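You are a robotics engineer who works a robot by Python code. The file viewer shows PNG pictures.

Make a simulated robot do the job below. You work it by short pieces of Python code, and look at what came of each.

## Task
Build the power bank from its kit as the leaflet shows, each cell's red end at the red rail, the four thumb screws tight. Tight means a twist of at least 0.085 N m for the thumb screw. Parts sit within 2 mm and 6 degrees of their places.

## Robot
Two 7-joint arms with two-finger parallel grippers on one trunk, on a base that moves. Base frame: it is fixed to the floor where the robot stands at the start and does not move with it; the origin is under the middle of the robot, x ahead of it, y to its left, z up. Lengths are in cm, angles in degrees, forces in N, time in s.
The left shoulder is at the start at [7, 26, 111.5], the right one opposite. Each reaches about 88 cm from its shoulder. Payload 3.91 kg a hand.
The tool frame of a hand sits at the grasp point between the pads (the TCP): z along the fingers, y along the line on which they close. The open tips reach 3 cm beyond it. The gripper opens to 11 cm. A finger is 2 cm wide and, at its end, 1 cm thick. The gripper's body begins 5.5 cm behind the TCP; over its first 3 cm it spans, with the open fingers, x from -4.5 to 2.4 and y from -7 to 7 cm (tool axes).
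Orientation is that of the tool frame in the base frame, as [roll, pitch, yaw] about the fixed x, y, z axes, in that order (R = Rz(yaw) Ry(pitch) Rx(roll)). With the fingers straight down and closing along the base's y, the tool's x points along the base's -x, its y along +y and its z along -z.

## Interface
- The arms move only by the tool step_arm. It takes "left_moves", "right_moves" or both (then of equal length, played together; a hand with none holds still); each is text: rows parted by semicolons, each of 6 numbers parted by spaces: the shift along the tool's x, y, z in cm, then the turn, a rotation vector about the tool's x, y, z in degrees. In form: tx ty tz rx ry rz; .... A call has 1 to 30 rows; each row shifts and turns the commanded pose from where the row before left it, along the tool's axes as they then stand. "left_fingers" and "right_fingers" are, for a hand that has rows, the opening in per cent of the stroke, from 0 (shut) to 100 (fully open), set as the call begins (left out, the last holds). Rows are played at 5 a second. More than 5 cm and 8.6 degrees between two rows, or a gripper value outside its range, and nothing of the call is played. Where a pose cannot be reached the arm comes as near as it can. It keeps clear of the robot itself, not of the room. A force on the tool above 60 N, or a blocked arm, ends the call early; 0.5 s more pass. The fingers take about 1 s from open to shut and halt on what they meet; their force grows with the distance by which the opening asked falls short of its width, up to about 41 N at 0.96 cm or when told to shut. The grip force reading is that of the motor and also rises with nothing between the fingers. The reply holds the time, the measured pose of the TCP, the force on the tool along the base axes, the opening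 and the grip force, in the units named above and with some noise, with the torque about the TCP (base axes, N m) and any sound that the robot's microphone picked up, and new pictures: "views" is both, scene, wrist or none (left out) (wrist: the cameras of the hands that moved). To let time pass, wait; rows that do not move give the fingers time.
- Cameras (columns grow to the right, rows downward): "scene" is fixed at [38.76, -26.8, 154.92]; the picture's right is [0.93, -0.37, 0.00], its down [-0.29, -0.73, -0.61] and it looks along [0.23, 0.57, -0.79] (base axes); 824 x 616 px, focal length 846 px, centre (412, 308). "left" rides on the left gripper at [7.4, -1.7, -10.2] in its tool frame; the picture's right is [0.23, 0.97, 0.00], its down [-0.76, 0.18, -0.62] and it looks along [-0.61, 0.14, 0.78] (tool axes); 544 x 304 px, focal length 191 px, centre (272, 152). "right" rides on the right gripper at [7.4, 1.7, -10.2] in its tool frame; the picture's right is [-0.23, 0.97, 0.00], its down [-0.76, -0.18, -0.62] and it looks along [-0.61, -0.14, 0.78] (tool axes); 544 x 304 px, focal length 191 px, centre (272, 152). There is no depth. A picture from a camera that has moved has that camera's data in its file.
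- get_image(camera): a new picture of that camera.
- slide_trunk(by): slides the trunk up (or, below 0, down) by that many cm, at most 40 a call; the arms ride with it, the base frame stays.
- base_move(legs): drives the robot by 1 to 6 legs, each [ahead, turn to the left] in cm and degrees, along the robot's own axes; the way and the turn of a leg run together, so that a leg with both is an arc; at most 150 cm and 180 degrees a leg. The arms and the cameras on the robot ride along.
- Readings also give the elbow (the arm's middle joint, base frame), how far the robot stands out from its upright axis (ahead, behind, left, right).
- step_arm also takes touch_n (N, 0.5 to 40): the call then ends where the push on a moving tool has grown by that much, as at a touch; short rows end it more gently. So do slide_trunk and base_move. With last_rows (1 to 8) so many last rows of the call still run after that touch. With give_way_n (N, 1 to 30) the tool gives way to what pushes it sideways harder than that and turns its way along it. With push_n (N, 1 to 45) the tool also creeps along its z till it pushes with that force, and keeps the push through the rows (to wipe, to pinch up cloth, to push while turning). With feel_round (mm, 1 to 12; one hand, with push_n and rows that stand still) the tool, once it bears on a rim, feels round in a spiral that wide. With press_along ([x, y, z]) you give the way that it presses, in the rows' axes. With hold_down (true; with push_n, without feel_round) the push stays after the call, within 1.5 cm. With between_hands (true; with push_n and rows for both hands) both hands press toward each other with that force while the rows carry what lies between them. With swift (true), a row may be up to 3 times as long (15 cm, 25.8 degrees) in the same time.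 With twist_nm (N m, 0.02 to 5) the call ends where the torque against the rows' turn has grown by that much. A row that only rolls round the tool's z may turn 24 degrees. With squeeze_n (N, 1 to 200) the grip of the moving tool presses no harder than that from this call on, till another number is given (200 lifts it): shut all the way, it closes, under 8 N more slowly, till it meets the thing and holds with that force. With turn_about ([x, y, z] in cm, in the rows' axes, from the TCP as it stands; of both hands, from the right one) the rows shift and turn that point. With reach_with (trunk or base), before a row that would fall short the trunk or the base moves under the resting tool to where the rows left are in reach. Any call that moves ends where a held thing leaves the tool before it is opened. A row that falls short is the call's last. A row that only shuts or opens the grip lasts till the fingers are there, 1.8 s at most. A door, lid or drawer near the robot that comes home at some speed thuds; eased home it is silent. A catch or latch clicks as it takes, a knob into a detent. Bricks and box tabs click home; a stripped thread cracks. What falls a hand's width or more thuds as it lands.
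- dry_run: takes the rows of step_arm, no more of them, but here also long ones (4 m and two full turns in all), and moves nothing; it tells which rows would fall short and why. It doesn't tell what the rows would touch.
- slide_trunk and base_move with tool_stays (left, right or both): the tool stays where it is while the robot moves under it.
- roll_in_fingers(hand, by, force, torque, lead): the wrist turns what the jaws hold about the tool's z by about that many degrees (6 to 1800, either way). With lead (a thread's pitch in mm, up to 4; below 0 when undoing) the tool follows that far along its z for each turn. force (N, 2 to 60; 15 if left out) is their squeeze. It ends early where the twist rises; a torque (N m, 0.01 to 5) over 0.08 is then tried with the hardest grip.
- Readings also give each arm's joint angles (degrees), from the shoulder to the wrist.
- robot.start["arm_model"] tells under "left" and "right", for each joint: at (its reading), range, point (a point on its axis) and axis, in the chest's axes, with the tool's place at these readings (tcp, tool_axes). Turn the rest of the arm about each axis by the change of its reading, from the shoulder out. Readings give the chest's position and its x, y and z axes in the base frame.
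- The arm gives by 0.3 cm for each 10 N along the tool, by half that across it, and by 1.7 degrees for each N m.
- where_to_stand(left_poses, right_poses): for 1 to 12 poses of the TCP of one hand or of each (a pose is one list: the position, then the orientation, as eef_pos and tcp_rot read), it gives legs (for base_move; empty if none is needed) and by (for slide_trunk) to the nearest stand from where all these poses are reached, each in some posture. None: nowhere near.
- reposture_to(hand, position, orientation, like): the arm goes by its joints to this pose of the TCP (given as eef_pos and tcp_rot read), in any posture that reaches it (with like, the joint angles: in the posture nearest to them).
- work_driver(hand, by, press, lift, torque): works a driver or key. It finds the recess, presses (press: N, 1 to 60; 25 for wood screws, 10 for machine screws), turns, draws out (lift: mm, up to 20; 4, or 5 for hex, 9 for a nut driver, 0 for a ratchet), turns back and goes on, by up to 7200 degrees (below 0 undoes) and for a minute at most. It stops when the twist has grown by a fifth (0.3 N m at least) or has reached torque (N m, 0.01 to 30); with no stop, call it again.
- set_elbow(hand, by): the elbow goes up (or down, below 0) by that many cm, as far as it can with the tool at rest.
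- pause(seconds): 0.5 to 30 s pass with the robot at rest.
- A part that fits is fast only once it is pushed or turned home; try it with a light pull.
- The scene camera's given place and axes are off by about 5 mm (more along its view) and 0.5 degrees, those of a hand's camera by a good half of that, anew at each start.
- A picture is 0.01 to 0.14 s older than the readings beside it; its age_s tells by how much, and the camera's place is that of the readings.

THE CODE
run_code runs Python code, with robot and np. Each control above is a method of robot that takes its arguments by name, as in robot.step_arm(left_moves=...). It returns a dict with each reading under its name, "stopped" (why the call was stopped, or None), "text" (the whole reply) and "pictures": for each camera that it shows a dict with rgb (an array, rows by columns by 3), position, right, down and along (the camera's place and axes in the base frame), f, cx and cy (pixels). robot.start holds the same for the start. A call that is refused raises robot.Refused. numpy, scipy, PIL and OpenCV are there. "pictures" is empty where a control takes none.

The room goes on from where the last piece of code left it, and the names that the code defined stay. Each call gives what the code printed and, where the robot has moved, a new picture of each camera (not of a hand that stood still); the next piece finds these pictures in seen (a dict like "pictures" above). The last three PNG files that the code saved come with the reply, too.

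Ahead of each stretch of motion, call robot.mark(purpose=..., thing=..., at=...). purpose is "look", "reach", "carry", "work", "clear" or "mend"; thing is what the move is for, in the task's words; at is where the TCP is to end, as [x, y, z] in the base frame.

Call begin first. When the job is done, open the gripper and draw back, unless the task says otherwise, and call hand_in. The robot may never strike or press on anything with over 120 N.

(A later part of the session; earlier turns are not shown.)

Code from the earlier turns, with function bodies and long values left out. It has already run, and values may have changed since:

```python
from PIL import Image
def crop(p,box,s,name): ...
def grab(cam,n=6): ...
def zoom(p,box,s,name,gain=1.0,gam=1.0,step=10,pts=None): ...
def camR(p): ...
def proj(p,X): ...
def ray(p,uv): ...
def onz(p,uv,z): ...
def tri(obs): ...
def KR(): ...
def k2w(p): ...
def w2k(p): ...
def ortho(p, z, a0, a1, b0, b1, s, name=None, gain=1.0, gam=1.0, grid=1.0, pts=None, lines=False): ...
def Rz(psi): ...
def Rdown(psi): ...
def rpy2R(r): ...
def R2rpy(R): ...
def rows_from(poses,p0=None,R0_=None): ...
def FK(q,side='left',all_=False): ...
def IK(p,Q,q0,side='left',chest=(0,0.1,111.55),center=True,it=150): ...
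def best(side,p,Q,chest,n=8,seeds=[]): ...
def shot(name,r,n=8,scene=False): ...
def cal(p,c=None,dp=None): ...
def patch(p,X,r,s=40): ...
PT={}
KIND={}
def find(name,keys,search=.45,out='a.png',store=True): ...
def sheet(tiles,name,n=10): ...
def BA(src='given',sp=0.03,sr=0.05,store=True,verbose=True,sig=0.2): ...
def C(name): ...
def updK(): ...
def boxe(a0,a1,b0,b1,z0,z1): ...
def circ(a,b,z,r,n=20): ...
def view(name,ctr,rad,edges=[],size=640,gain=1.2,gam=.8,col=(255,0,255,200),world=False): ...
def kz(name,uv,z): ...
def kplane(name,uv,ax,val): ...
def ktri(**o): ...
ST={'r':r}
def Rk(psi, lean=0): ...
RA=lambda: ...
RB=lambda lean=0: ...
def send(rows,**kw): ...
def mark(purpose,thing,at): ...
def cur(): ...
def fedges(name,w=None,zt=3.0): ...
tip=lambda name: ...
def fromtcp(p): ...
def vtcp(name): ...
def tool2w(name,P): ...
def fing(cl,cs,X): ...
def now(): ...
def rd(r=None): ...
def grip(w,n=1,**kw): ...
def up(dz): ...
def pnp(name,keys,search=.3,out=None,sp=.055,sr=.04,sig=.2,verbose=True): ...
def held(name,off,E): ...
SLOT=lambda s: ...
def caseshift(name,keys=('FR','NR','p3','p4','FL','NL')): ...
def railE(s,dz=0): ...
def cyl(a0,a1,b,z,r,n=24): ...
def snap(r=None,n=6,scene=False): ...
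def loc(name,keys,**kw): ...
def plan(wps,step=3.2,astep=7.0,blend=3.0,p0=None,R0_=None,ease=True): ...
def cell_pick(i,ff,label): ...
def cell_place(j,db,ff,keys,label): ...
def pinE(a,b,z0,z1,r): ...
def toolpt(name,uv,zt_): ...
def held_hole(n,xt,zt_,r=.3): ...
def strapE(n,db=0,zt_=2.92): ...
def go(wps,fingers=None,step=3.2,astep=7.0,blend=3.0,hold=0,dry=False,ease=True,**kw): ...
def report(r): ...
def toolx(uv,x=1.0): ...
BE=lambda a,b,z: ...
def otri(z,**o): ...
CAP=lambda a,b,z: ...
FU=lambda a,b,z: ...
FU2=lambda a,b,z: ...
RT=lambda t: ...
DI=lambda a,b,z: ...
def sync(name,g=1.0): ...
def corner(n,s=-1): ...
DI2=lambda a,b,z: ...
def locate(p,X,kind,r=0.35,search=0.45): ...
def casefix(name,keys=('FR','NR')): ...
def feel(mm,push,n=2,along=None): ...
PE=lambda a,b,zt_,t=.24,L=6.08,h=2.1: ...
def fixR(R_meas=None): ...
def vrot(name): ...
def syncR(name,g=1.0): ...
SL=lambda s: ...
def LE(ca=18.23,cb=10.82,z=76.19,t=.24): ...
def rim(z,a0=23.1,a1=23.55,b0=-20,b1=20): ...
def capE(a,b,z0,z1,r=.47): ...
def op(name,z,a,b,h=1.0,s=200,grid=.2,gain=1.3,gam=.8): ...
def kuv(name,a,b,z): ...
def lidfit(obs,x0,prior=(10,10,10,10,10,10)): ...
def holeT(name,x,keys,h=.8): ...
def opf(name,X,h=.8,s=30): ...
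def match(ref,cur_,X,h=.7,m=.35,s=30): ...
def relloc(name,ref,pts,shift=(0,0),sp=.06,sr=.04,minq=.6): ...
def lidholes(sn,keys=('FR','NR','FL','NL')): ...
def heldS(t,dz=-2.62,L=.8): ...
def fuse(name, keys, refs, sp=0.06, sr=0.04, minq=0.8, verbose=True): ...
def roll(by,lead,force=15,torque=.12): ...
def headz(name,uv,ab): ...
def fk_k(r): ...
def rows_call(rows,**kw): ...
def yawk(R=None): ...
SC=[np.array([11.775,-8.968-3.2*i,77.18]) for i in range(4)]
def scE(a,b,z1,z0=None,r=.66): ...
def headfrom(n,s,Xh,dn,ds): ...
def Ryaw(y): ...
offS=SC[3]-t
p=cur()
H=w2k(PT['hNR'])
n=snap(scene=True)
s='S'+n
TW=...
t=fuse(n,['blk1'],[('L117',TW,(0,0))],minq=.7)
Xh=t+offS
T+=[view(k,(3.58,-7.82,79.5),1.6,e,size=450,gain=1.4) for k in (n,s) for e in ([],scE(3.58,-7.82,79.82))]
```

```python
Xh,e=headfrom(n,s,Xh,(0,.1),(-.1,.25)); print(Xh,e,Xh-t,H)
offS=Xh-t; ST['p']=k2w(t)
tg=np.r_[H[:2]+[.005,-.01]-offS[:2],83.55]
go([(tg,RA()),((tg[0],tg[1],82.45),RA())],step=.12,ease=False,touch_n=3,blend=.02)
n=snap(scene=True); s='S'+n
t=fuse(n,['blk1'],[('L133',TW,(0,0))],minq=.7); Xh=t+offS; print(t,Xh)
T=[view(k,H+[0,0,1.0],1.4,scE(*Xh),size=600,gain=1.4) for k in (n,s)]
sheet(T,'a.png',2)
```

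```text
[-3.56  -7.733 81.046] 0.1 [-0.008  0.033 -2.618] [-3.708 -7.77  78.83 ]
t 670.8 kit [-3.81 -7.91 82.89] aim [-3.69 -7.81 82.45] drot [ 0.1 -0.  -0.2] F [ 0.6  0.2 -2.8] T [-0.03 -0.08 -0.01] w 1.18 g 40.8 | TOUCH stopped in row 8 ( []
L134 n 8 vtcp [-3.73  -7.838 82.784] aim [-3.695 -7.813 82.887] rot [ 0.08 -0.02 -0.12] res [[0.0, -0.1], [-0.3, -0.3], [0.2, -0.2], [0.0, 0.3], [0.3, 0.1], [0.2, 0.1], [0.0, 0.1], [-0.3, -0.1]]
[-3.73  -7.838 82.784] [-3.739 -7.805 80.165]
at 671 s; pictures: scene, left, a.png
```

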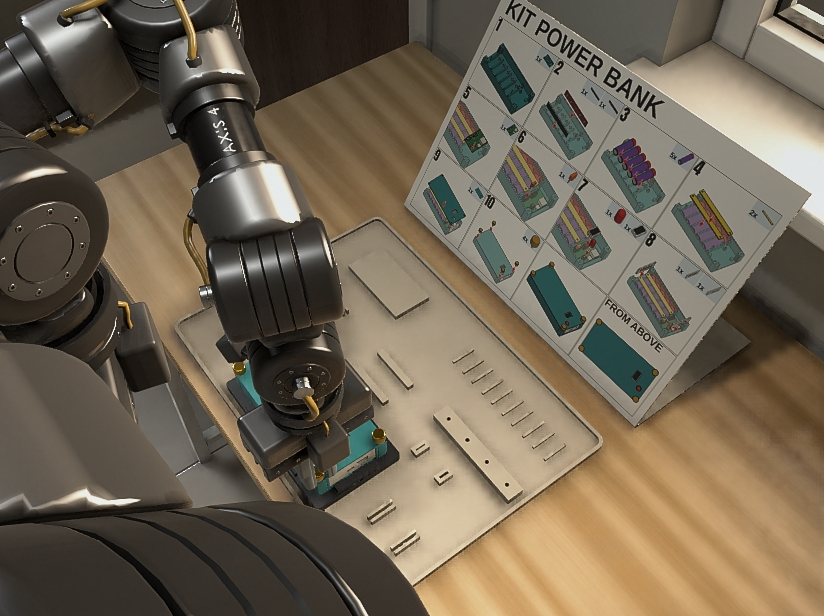

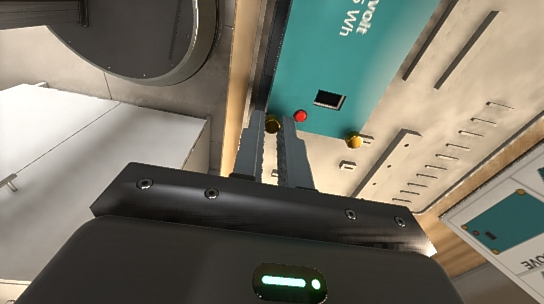

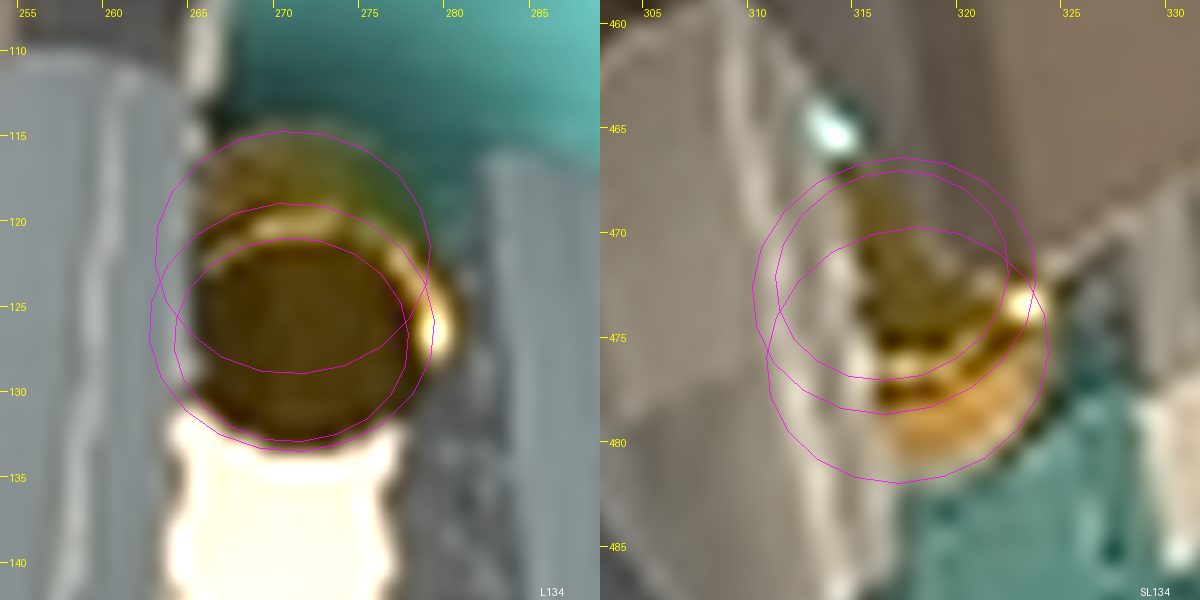

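```python
mark('work','thumb screw',(t[0],t[1],82.4))
ST['p']=k2w(t)
p=cur()
go([(p+[.02,.01,-.14],RA())],step=.12,ease=False,hold=2)
n=snap(scene=True); s='S'+n
t=fuse(n,['blk1'],[('L133',TW,(0,0))],minq=.7); Xh=t+offS; print(t,Xh)
T=[view(k,H+[0,0,1.0],1.4,scE(*Xh),size=600,gain=1.4) for k in (n,s)]
sheet(T,'a.png',2)
```

```text
t 671.7 kit [-3.8  -7.92 82.87] aim [-3.71 -7.83 82.64] drot [ 0.1 -0.  -0.2] F [ 3.  -2.4 -0.6] T [-0.01 -0.08 -0.01] w 1.19 g 41.2 | None ['left_mean force: [2.65, -1.23, -0.11]']
L135 n 8 vtcp [-3.707 -7.838 82.78 ] aim [-3.71  -7.828 82.644] rot [ 0.06 -0.07 -0.1 ] res [[0.1, -0.1], [-0.4, -0.3], [0.1, -0.1], [-0.0, 0.3], [0.2, 0.2], [0.1, 0.2], [0.1, 0.0], [-0.5, -0.1]]
[-3.707 -7.838 82.78 ] [-3.715 -7.806 80.162]
at 672 s; pictures: scene, a.png
```

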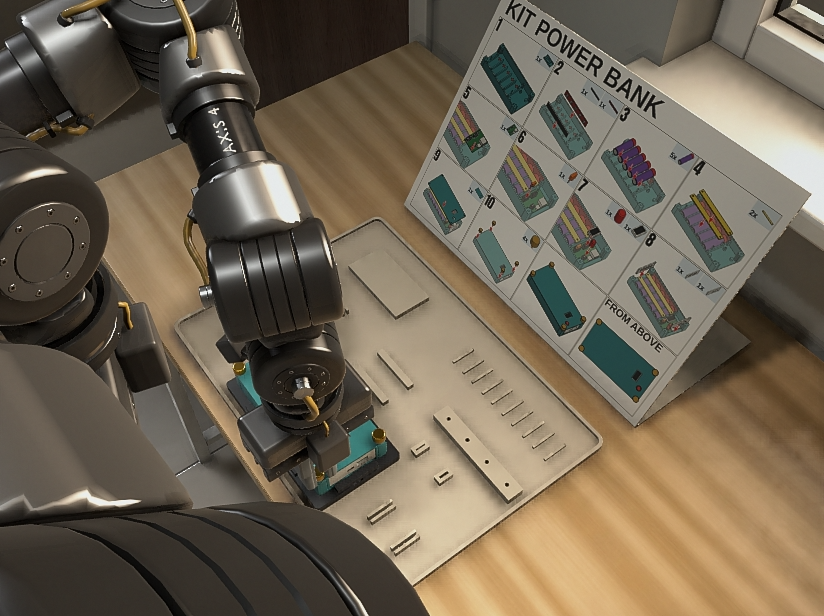

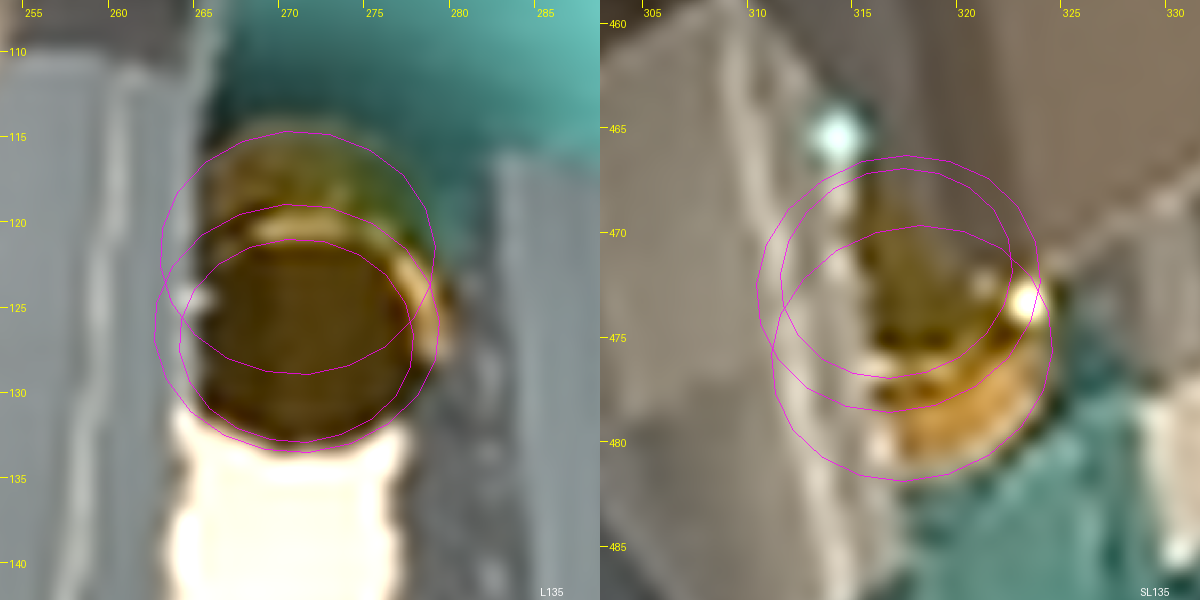

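```python
p=cur()
go([(p+[.03,-.015,-.08],RA())],step=.12,ease=False)
r=roll(1150,.55,force=28)
print(r['left_tcp_rot'], r['left_joint angles'])
fixR(); ST['p']=np.array(ST['r']['left_eef_pos'],float)
n=snap(scene=True); s='S'+n
Xf=np.r_[H[:2],79.82]
T=[view(k,H+[0,0,.8],1.5,scE(*Xf),size=600,gain=1.4) for k in (n,s)]
sheet(T,'a.png',2)
Image.fromarray(C(n)['rgb']).resize((1088,608),Image.LANCZOS).save('b.png')
```

```text
t 672.3 kit [-3.74 -7.87 82.75] aim [-3.68 -7.84 82.56] drot [-0.  -0.2 -0.2] F [ 2.6 -0.   0.2] T [-0.   -0.08  0.03] w 1.19 g 41.1 | None []
t 730.9 kit [-3.74 -7.72 82.36] aim [-3.68 -7.84 82.56] drot [ -0.7   0.2 108.8] F [ 0.5 -0.6  0.6] T [-0.01 -0.02 -0.04] w 2.03 g 0.1 | None ['left_mean force: [-0.16, 0.17, 0.36]', 'fingers rolled: 1150.0', 'strokes: 7']
[-179.4, 0.2, -146.8] [91.5, 20.0, -97.3, 115.6, -83.0, -2.2, -141.4]
at 732 s; pictures: scene, left, a.png, b.png
```

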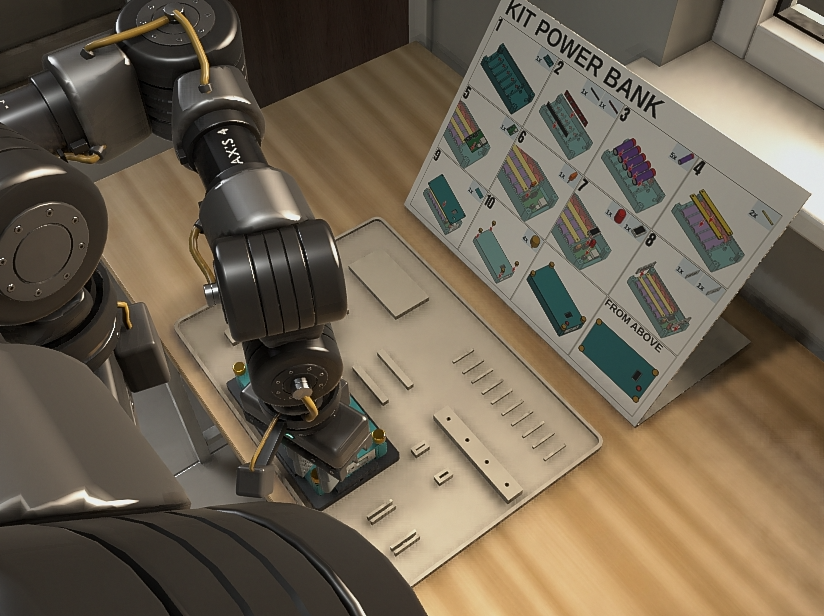

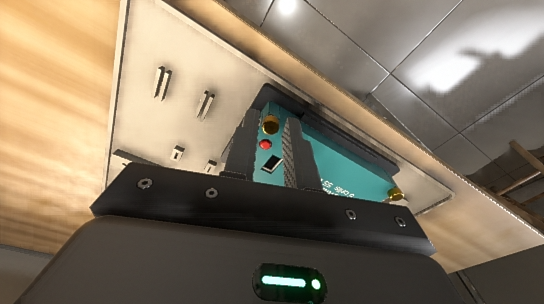

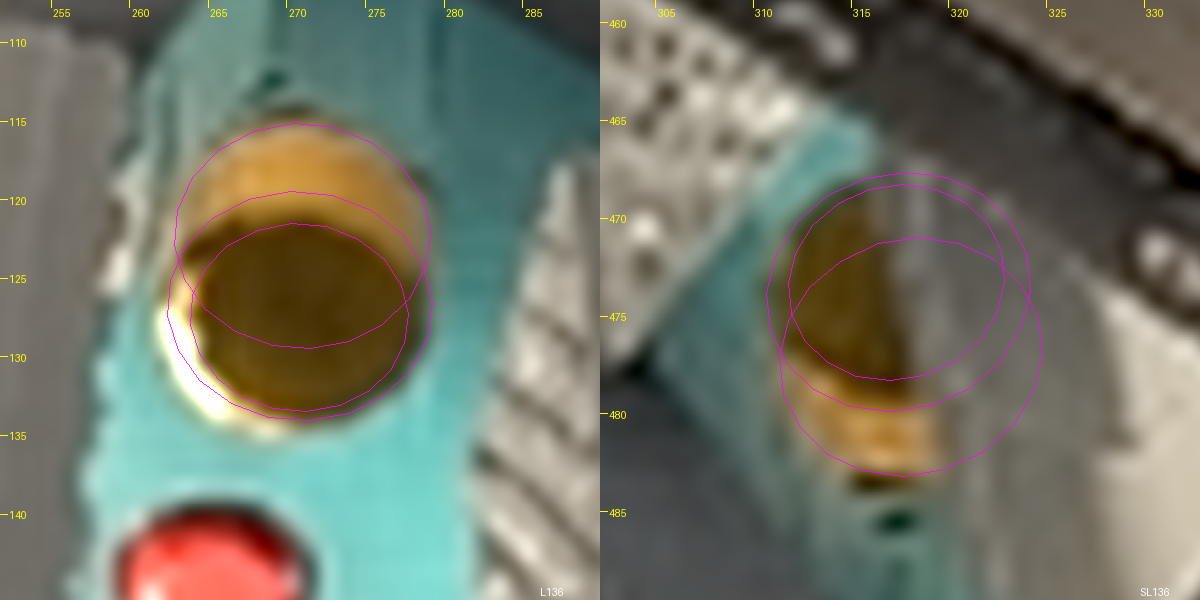

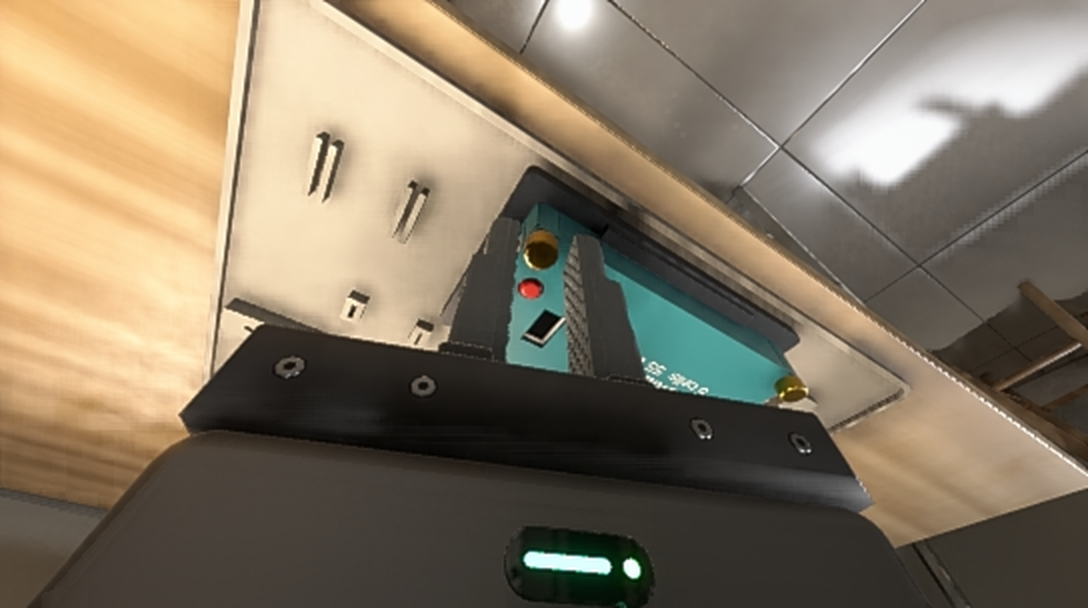

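```python
r=roll(720,.3,force=28)
print(r['left_tcp_rot'], r['left_joint angles'])
fixR(); ST['p']=np.array(ST['r']['left_eef_pos'],float)
n=snap(scene=True); s='S'+n
T=[view(k,H+[0,0,.8],1.5,scE(*Xf),size=600,gain=1.4) for k in (n,s)]
sheet(T,'a.png',2)
```

```text
t 790.5 kit [-3.75 -7.79 82.63] aim [-3.74 -7.72 82.36] drot [ -1.1   0.9 180. ] F [ 0.1 -0.7 -0.2] T [ 0.    0.   -0.01] w 2.2 g 0.1 | None ['left_mean force: [0.22, 0.37, 0.19]', 'fingers rolled: 720.0', 'strokes: 7']
[179.8, -0.3, 33.2] [91.5, 19.6, -97.0, 115.1, -83.5, -1.9, 38.6]
at 791 s; pictures: scene, left, a.png
```

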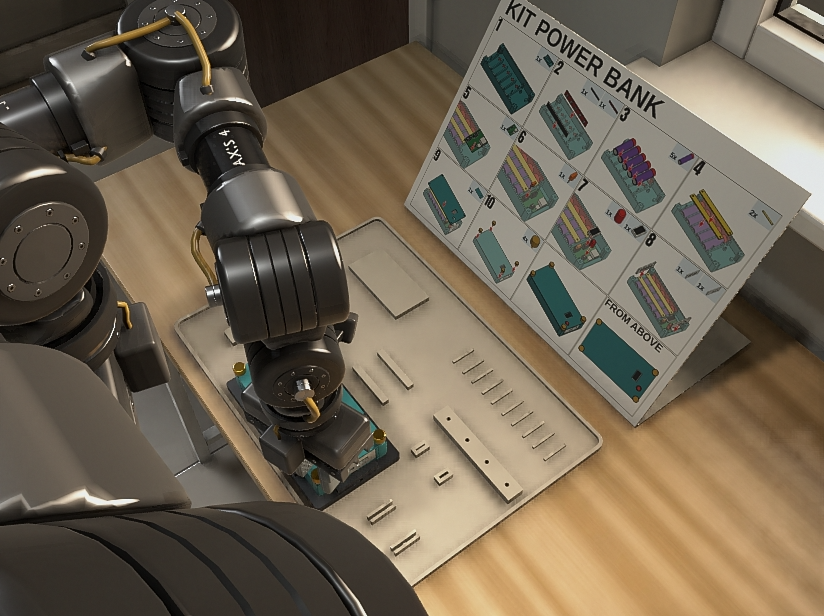

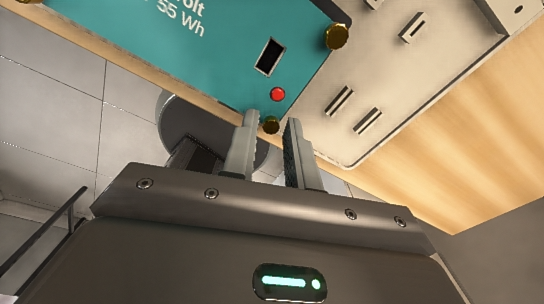

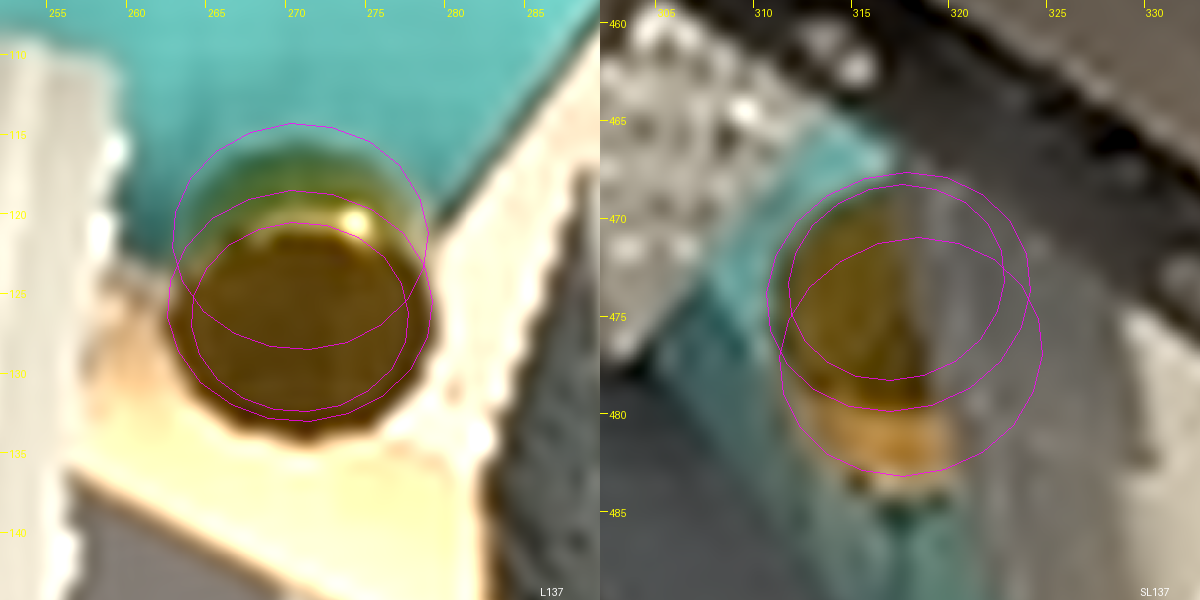

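```python
print(w2k(vtcp(n)[0]))
PT['btn']=k2w([-1.455,-7.0,78.98]); KIND['btn']=('red',.7)
for k in ['L117','L133','L134','SL130']:
    uv,Y,_=locate(C(k),PT['btn'],'red',.7,.2); print(k,w2k(Y))
O={k:locate(C(k),PT['btn'],'red',.7,.2)[0] for k in ['L117','L133','SL130','L116']}; Xb,e=ktri(**O); print(Xb,e); PT['btn']=k2w(Xb)
t=fuse(n,['btn','blk1'],[])
T=[view(n,(a,b,79.4),1.5,scE(a,b,79.82),size=500,gain=1.4) for a,b in ((3.58,-7.82),(-3.71,-7.79))]+[view(s,(3.58,-7.82,79.4),1.5,scE(3.58,-7.82,79.82),size=500)]
sheet(T,'a.png',3)
```

```text
[-3.722 -7.784 82.546]
L117 [-1.487 -6.976 78.98 ]
L133 [-1.423 -6.954 78.98 ]
L134 [-1.436 -6.962 78.98 ]
SL130 [-1.483 -7.011 78.98 ]
[-1.466 -6.987 78.947] 0.6
code13:39: RuntimeWarning: invalid value encountered in divide
  X=X+np.array([(w*aa).sum(),(w*bb).sum(),0])@KR().T/w.sum()
Traceback (most recent call last):
  File "code169", line 6, in <module>
    t=fuse(n,['btn','blk1'],[])
  File "code137", line 17, in fuse
    DP[name]=least_squares(res,np.zeros(6)).x
             ~~~~~~~~~~~~~^^^^^^^^^^^^^^^^^
ValueError: Residuals are not finite in the initial point.
at 791 s; pictures: none, as the robot has not moved
```

```python
t=fuse(n,['btn'],[])
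T=[view(n,(a,b,79.4),1.5,scE(a,b,79.82),size=500,gain=1.4) for a,b in ((3.58,-7.82),(-3.71,-7.79))]+[view(s,(3.58,-7.82,79.4),1.5,scE(3.58,-7.82,79.82),size=500)]
sheet(T,'a.png',3)
```

```text
L137 n 1 vtcp [-3.685 -7.759 82.528] aim [-3.749 -7.795 82.63 ] rot [-0.04  0.03 -0.04] res [[-0.0, -0.0]]
at 791 s; pictures: a.png
```

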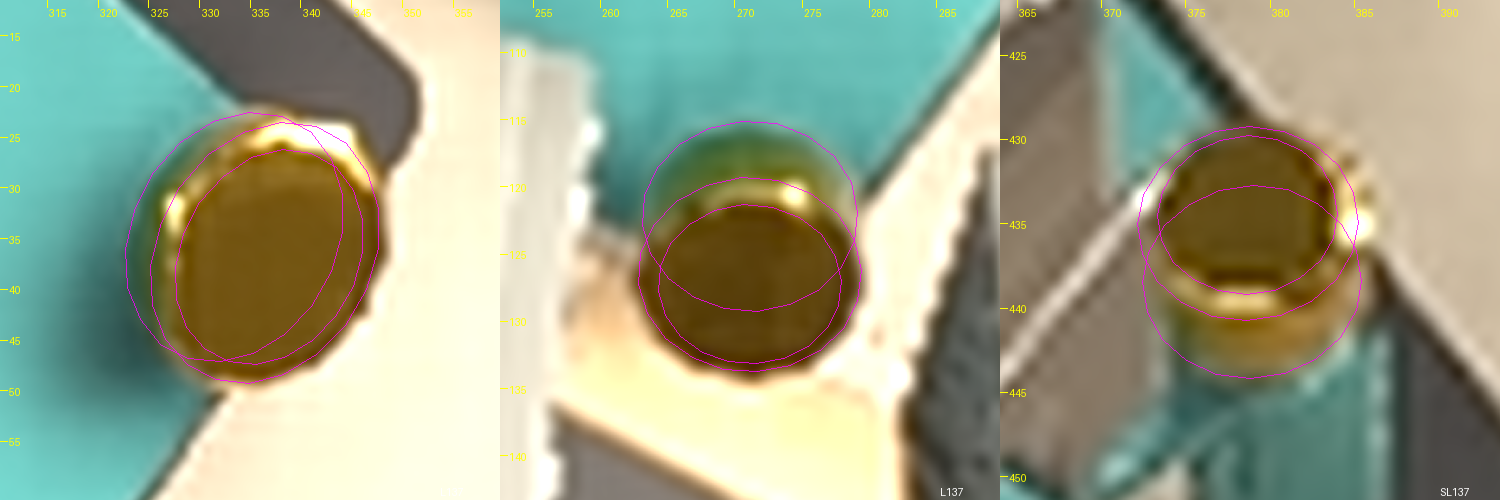

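```python
ST['p']=k2w([-3.70,-7.77,82.53])
mark('work','thumb screw',(-3.72,-7.80,82.27))
go([((-3.725,-7.805,82.27),None)],step=.3,ease=False,hold=1)
grip(0,n=1,squeeze_n=200)
y0=yawk(rpy2R(ST['r']['left_tcp_rot']))
r=rows_call([[0,0,0,0,0,1.5]]*28,twist_nm=.12)
print('turned',y0-yawk(rpy2R(r['left_tcp_rot'])), r['text'].split('\n')[-2:])
```

```text
t 791.8 kit [-3.84 -7.9  82.16] aim [-3.73 -7.81 82.27] drot [-0.1  0.1 -0. ] F [-0.4  0.2 -0.4] T [-0.03  0.01  0.01] w 2.2 g 0.1 | None []
t 792.3 kit [-3.82 -7.85 82.15] aim [-3.73 -7.81 82.27] drot [-0.   0.1  0. ] F [-0.3  1.9  0.2] T [-0.03 -0.01 -0.01] w 1.25 g 41.4 | None ['left_mean force: [-0.21, 0.44, 0.55]']
t 796.4 kit [-3.88 -7.95 82.16] aim [-3.73 -7.81 82.27] drot [0. 0. 0.] F [ 0.2  0.9 -0.1] T [ 0.02 -0.03 -0.03] w 1.26 g 40.8 | stopped in row 12 (left hand): the torque grew by the amount asked; the commanded pose is now the measured one []
turned 15.899999999999995 ['chest axes: [[1.0, -0.0001, -0.0001], [0.0001, 1.0, -0.0002], [0.0001, 0.0002, 1.0]]', 'stopped in row 12 (left hand): the torque grew by the amount asked; the commanded pose is now the measured one']
at 796 s; pictures: scene, left
```

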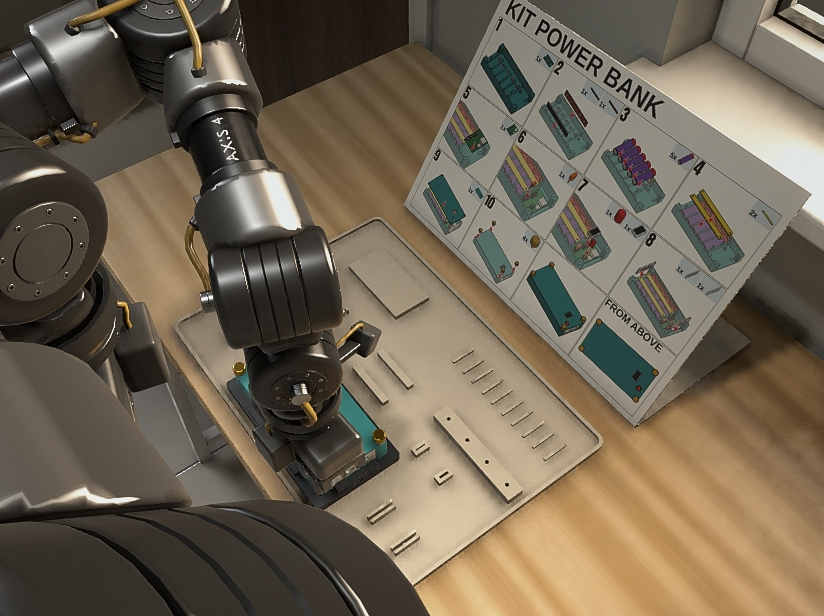

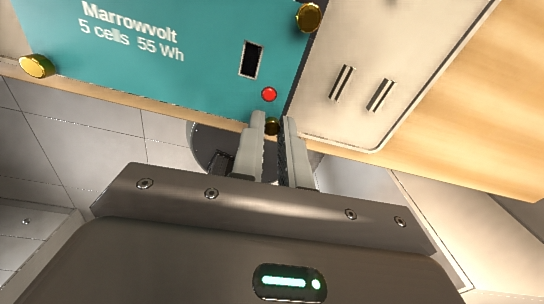

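```python
y0=yawk(rpy2R(ST['r']['left_tcp_rot']))
r=rows_call([[0,0,0,0,0,1.5]]*12,twist_nm=.12)
d=y0-yawk(rpy2R(r['left_tcp_rot'])); print('turned',d, r['text'].split('\n')[-1:])
if r['stopped'] and d<5:
    ST['p']=np.array(r['left_eef_pos'],float)
    mark('clear','thumb screw',(-3,16,96))
    grip(2.4)
    p=cur()
    go([((p[0],p[1],86.5),None)],step=1.5,ease=False)
    go([((-3.7,-5,92),None),((-2,20,98),Ryaw(30))],fingers=11,blend=3)
    n=snap(scene=True); s='S'+n
    ortho(C(s),78.83,-7,7,-11,11,65,'a.png',gain=1.2,gam=.85)
    sheet([view(s,(a,b,79.3),1.5,scE(a,b,79.82),size=400) for a,b in ((-3.63,7.87),(3.655,7.85),(3.58,-7.82),(-3.71,-7.8))],'b.png',4)
```

```text
t 797.2 kit [-3.89 -7.94 82.16] aim [-3.73 -7.81 82.27] drot [0. 0. 0.] F [-1.8  0.3  0.5] T [-0.    0.03 -0.05] w 1.26 g 40.8 | stopped in row 3 (left hand): the torque grew by the amount asked; the commanded pose is now the measured one []
turned 0.4999999999999991 ['stopped in row 3 (left hand): the torque grew by the amount asked; the commanded pose is now the measured one']
t 797.8 kit [-3.87 -7.96 82.14] aim [-3.89 -7.94 82.16] drot [ 0.  -0.   0.1] F [-0.  -0.5 -0.1] T [ 0.02 -0.01  0.04] w 2.47 g 0.2 | None ['left_mean force: [0.08, 0.28, 0.34]']
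t 798.9 kit [-3.85 -7.83 86.44] aim [-3.89 -7.94 86.5 ] drot [ 0. -0. -0.] F [0.  0.  0.9] T [0.02 0.   0.02] w 2.47 g 0.1 | None []
t 802.3 kit [-2.03 20.01 98.04] aim [-2. 20. 98.] drot [-0.1  0.1  0. ] F [-0.4  0.6 -0.6] T [ 0.   -0.03  0.01] w 11.01 g 0.1 | None []
at 802 s; pictures: scene, left, a.png, b.png
```

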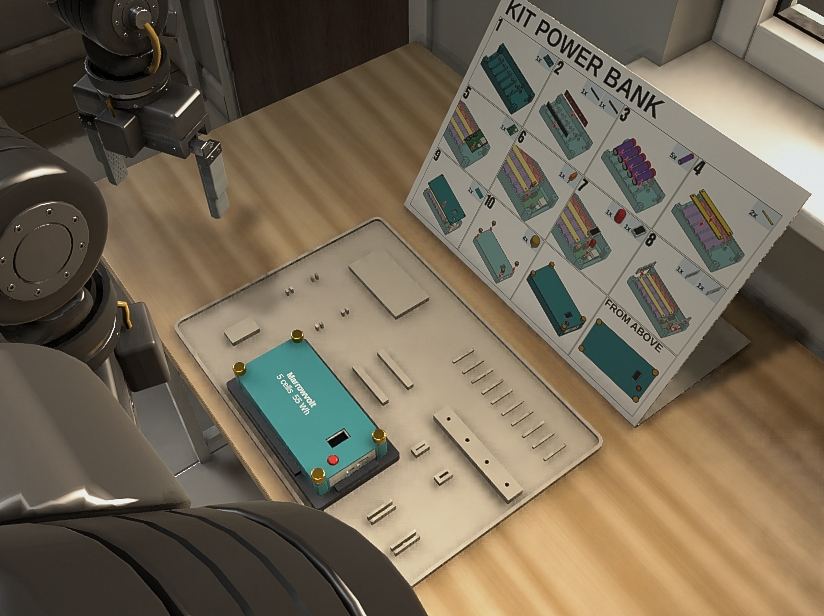

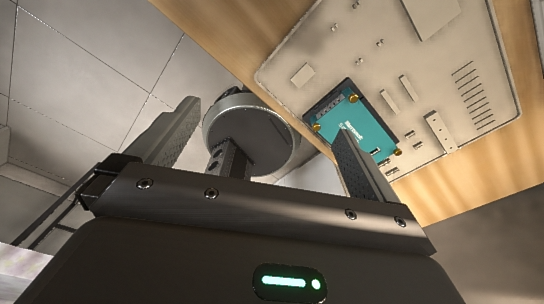

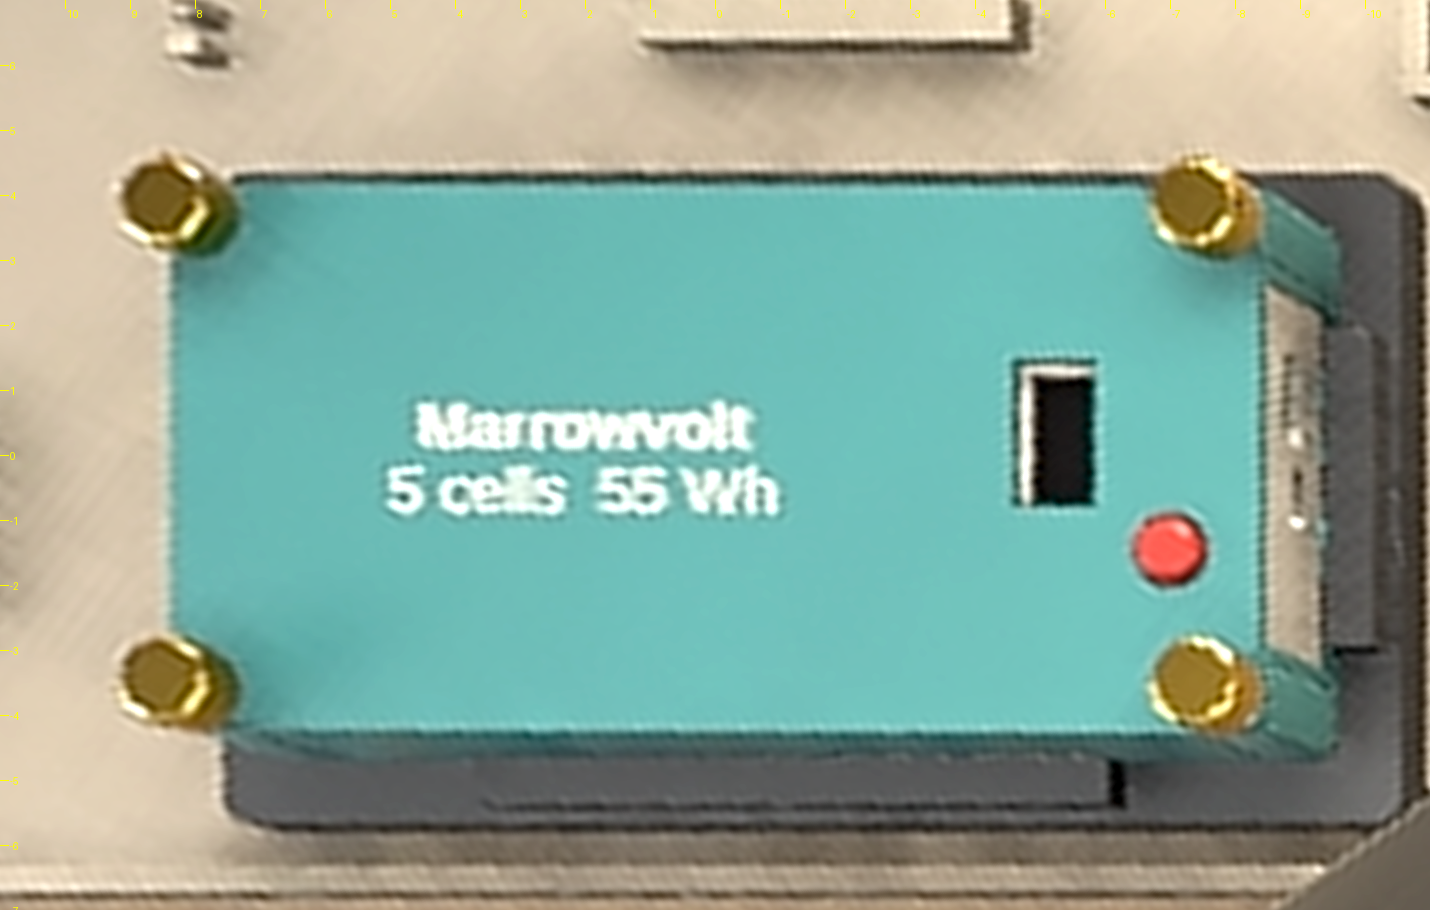

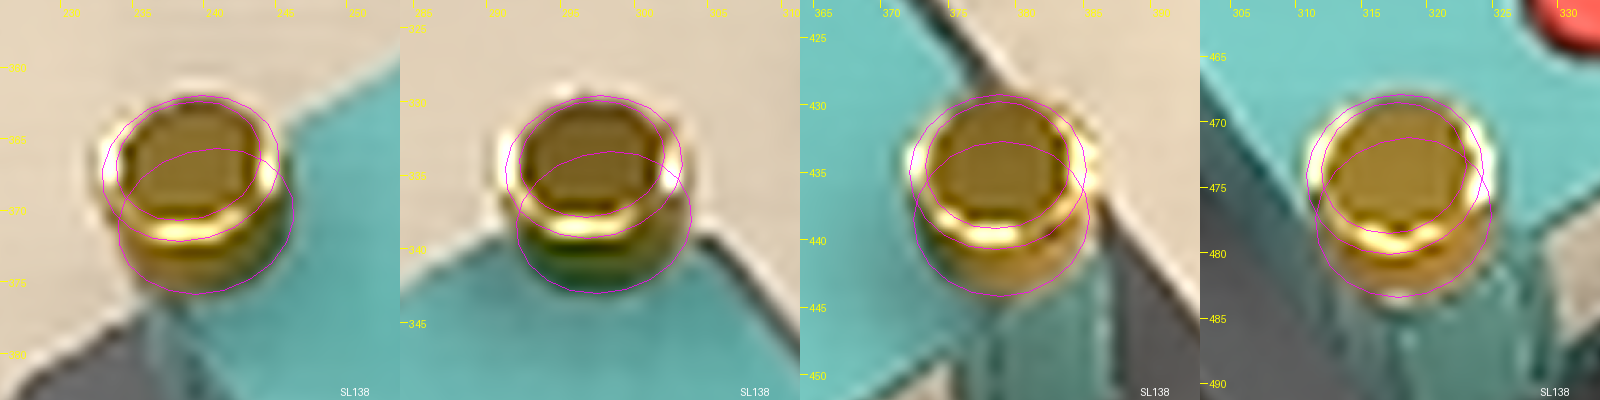

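Request:
hand_in()

```text
Handed in.
```

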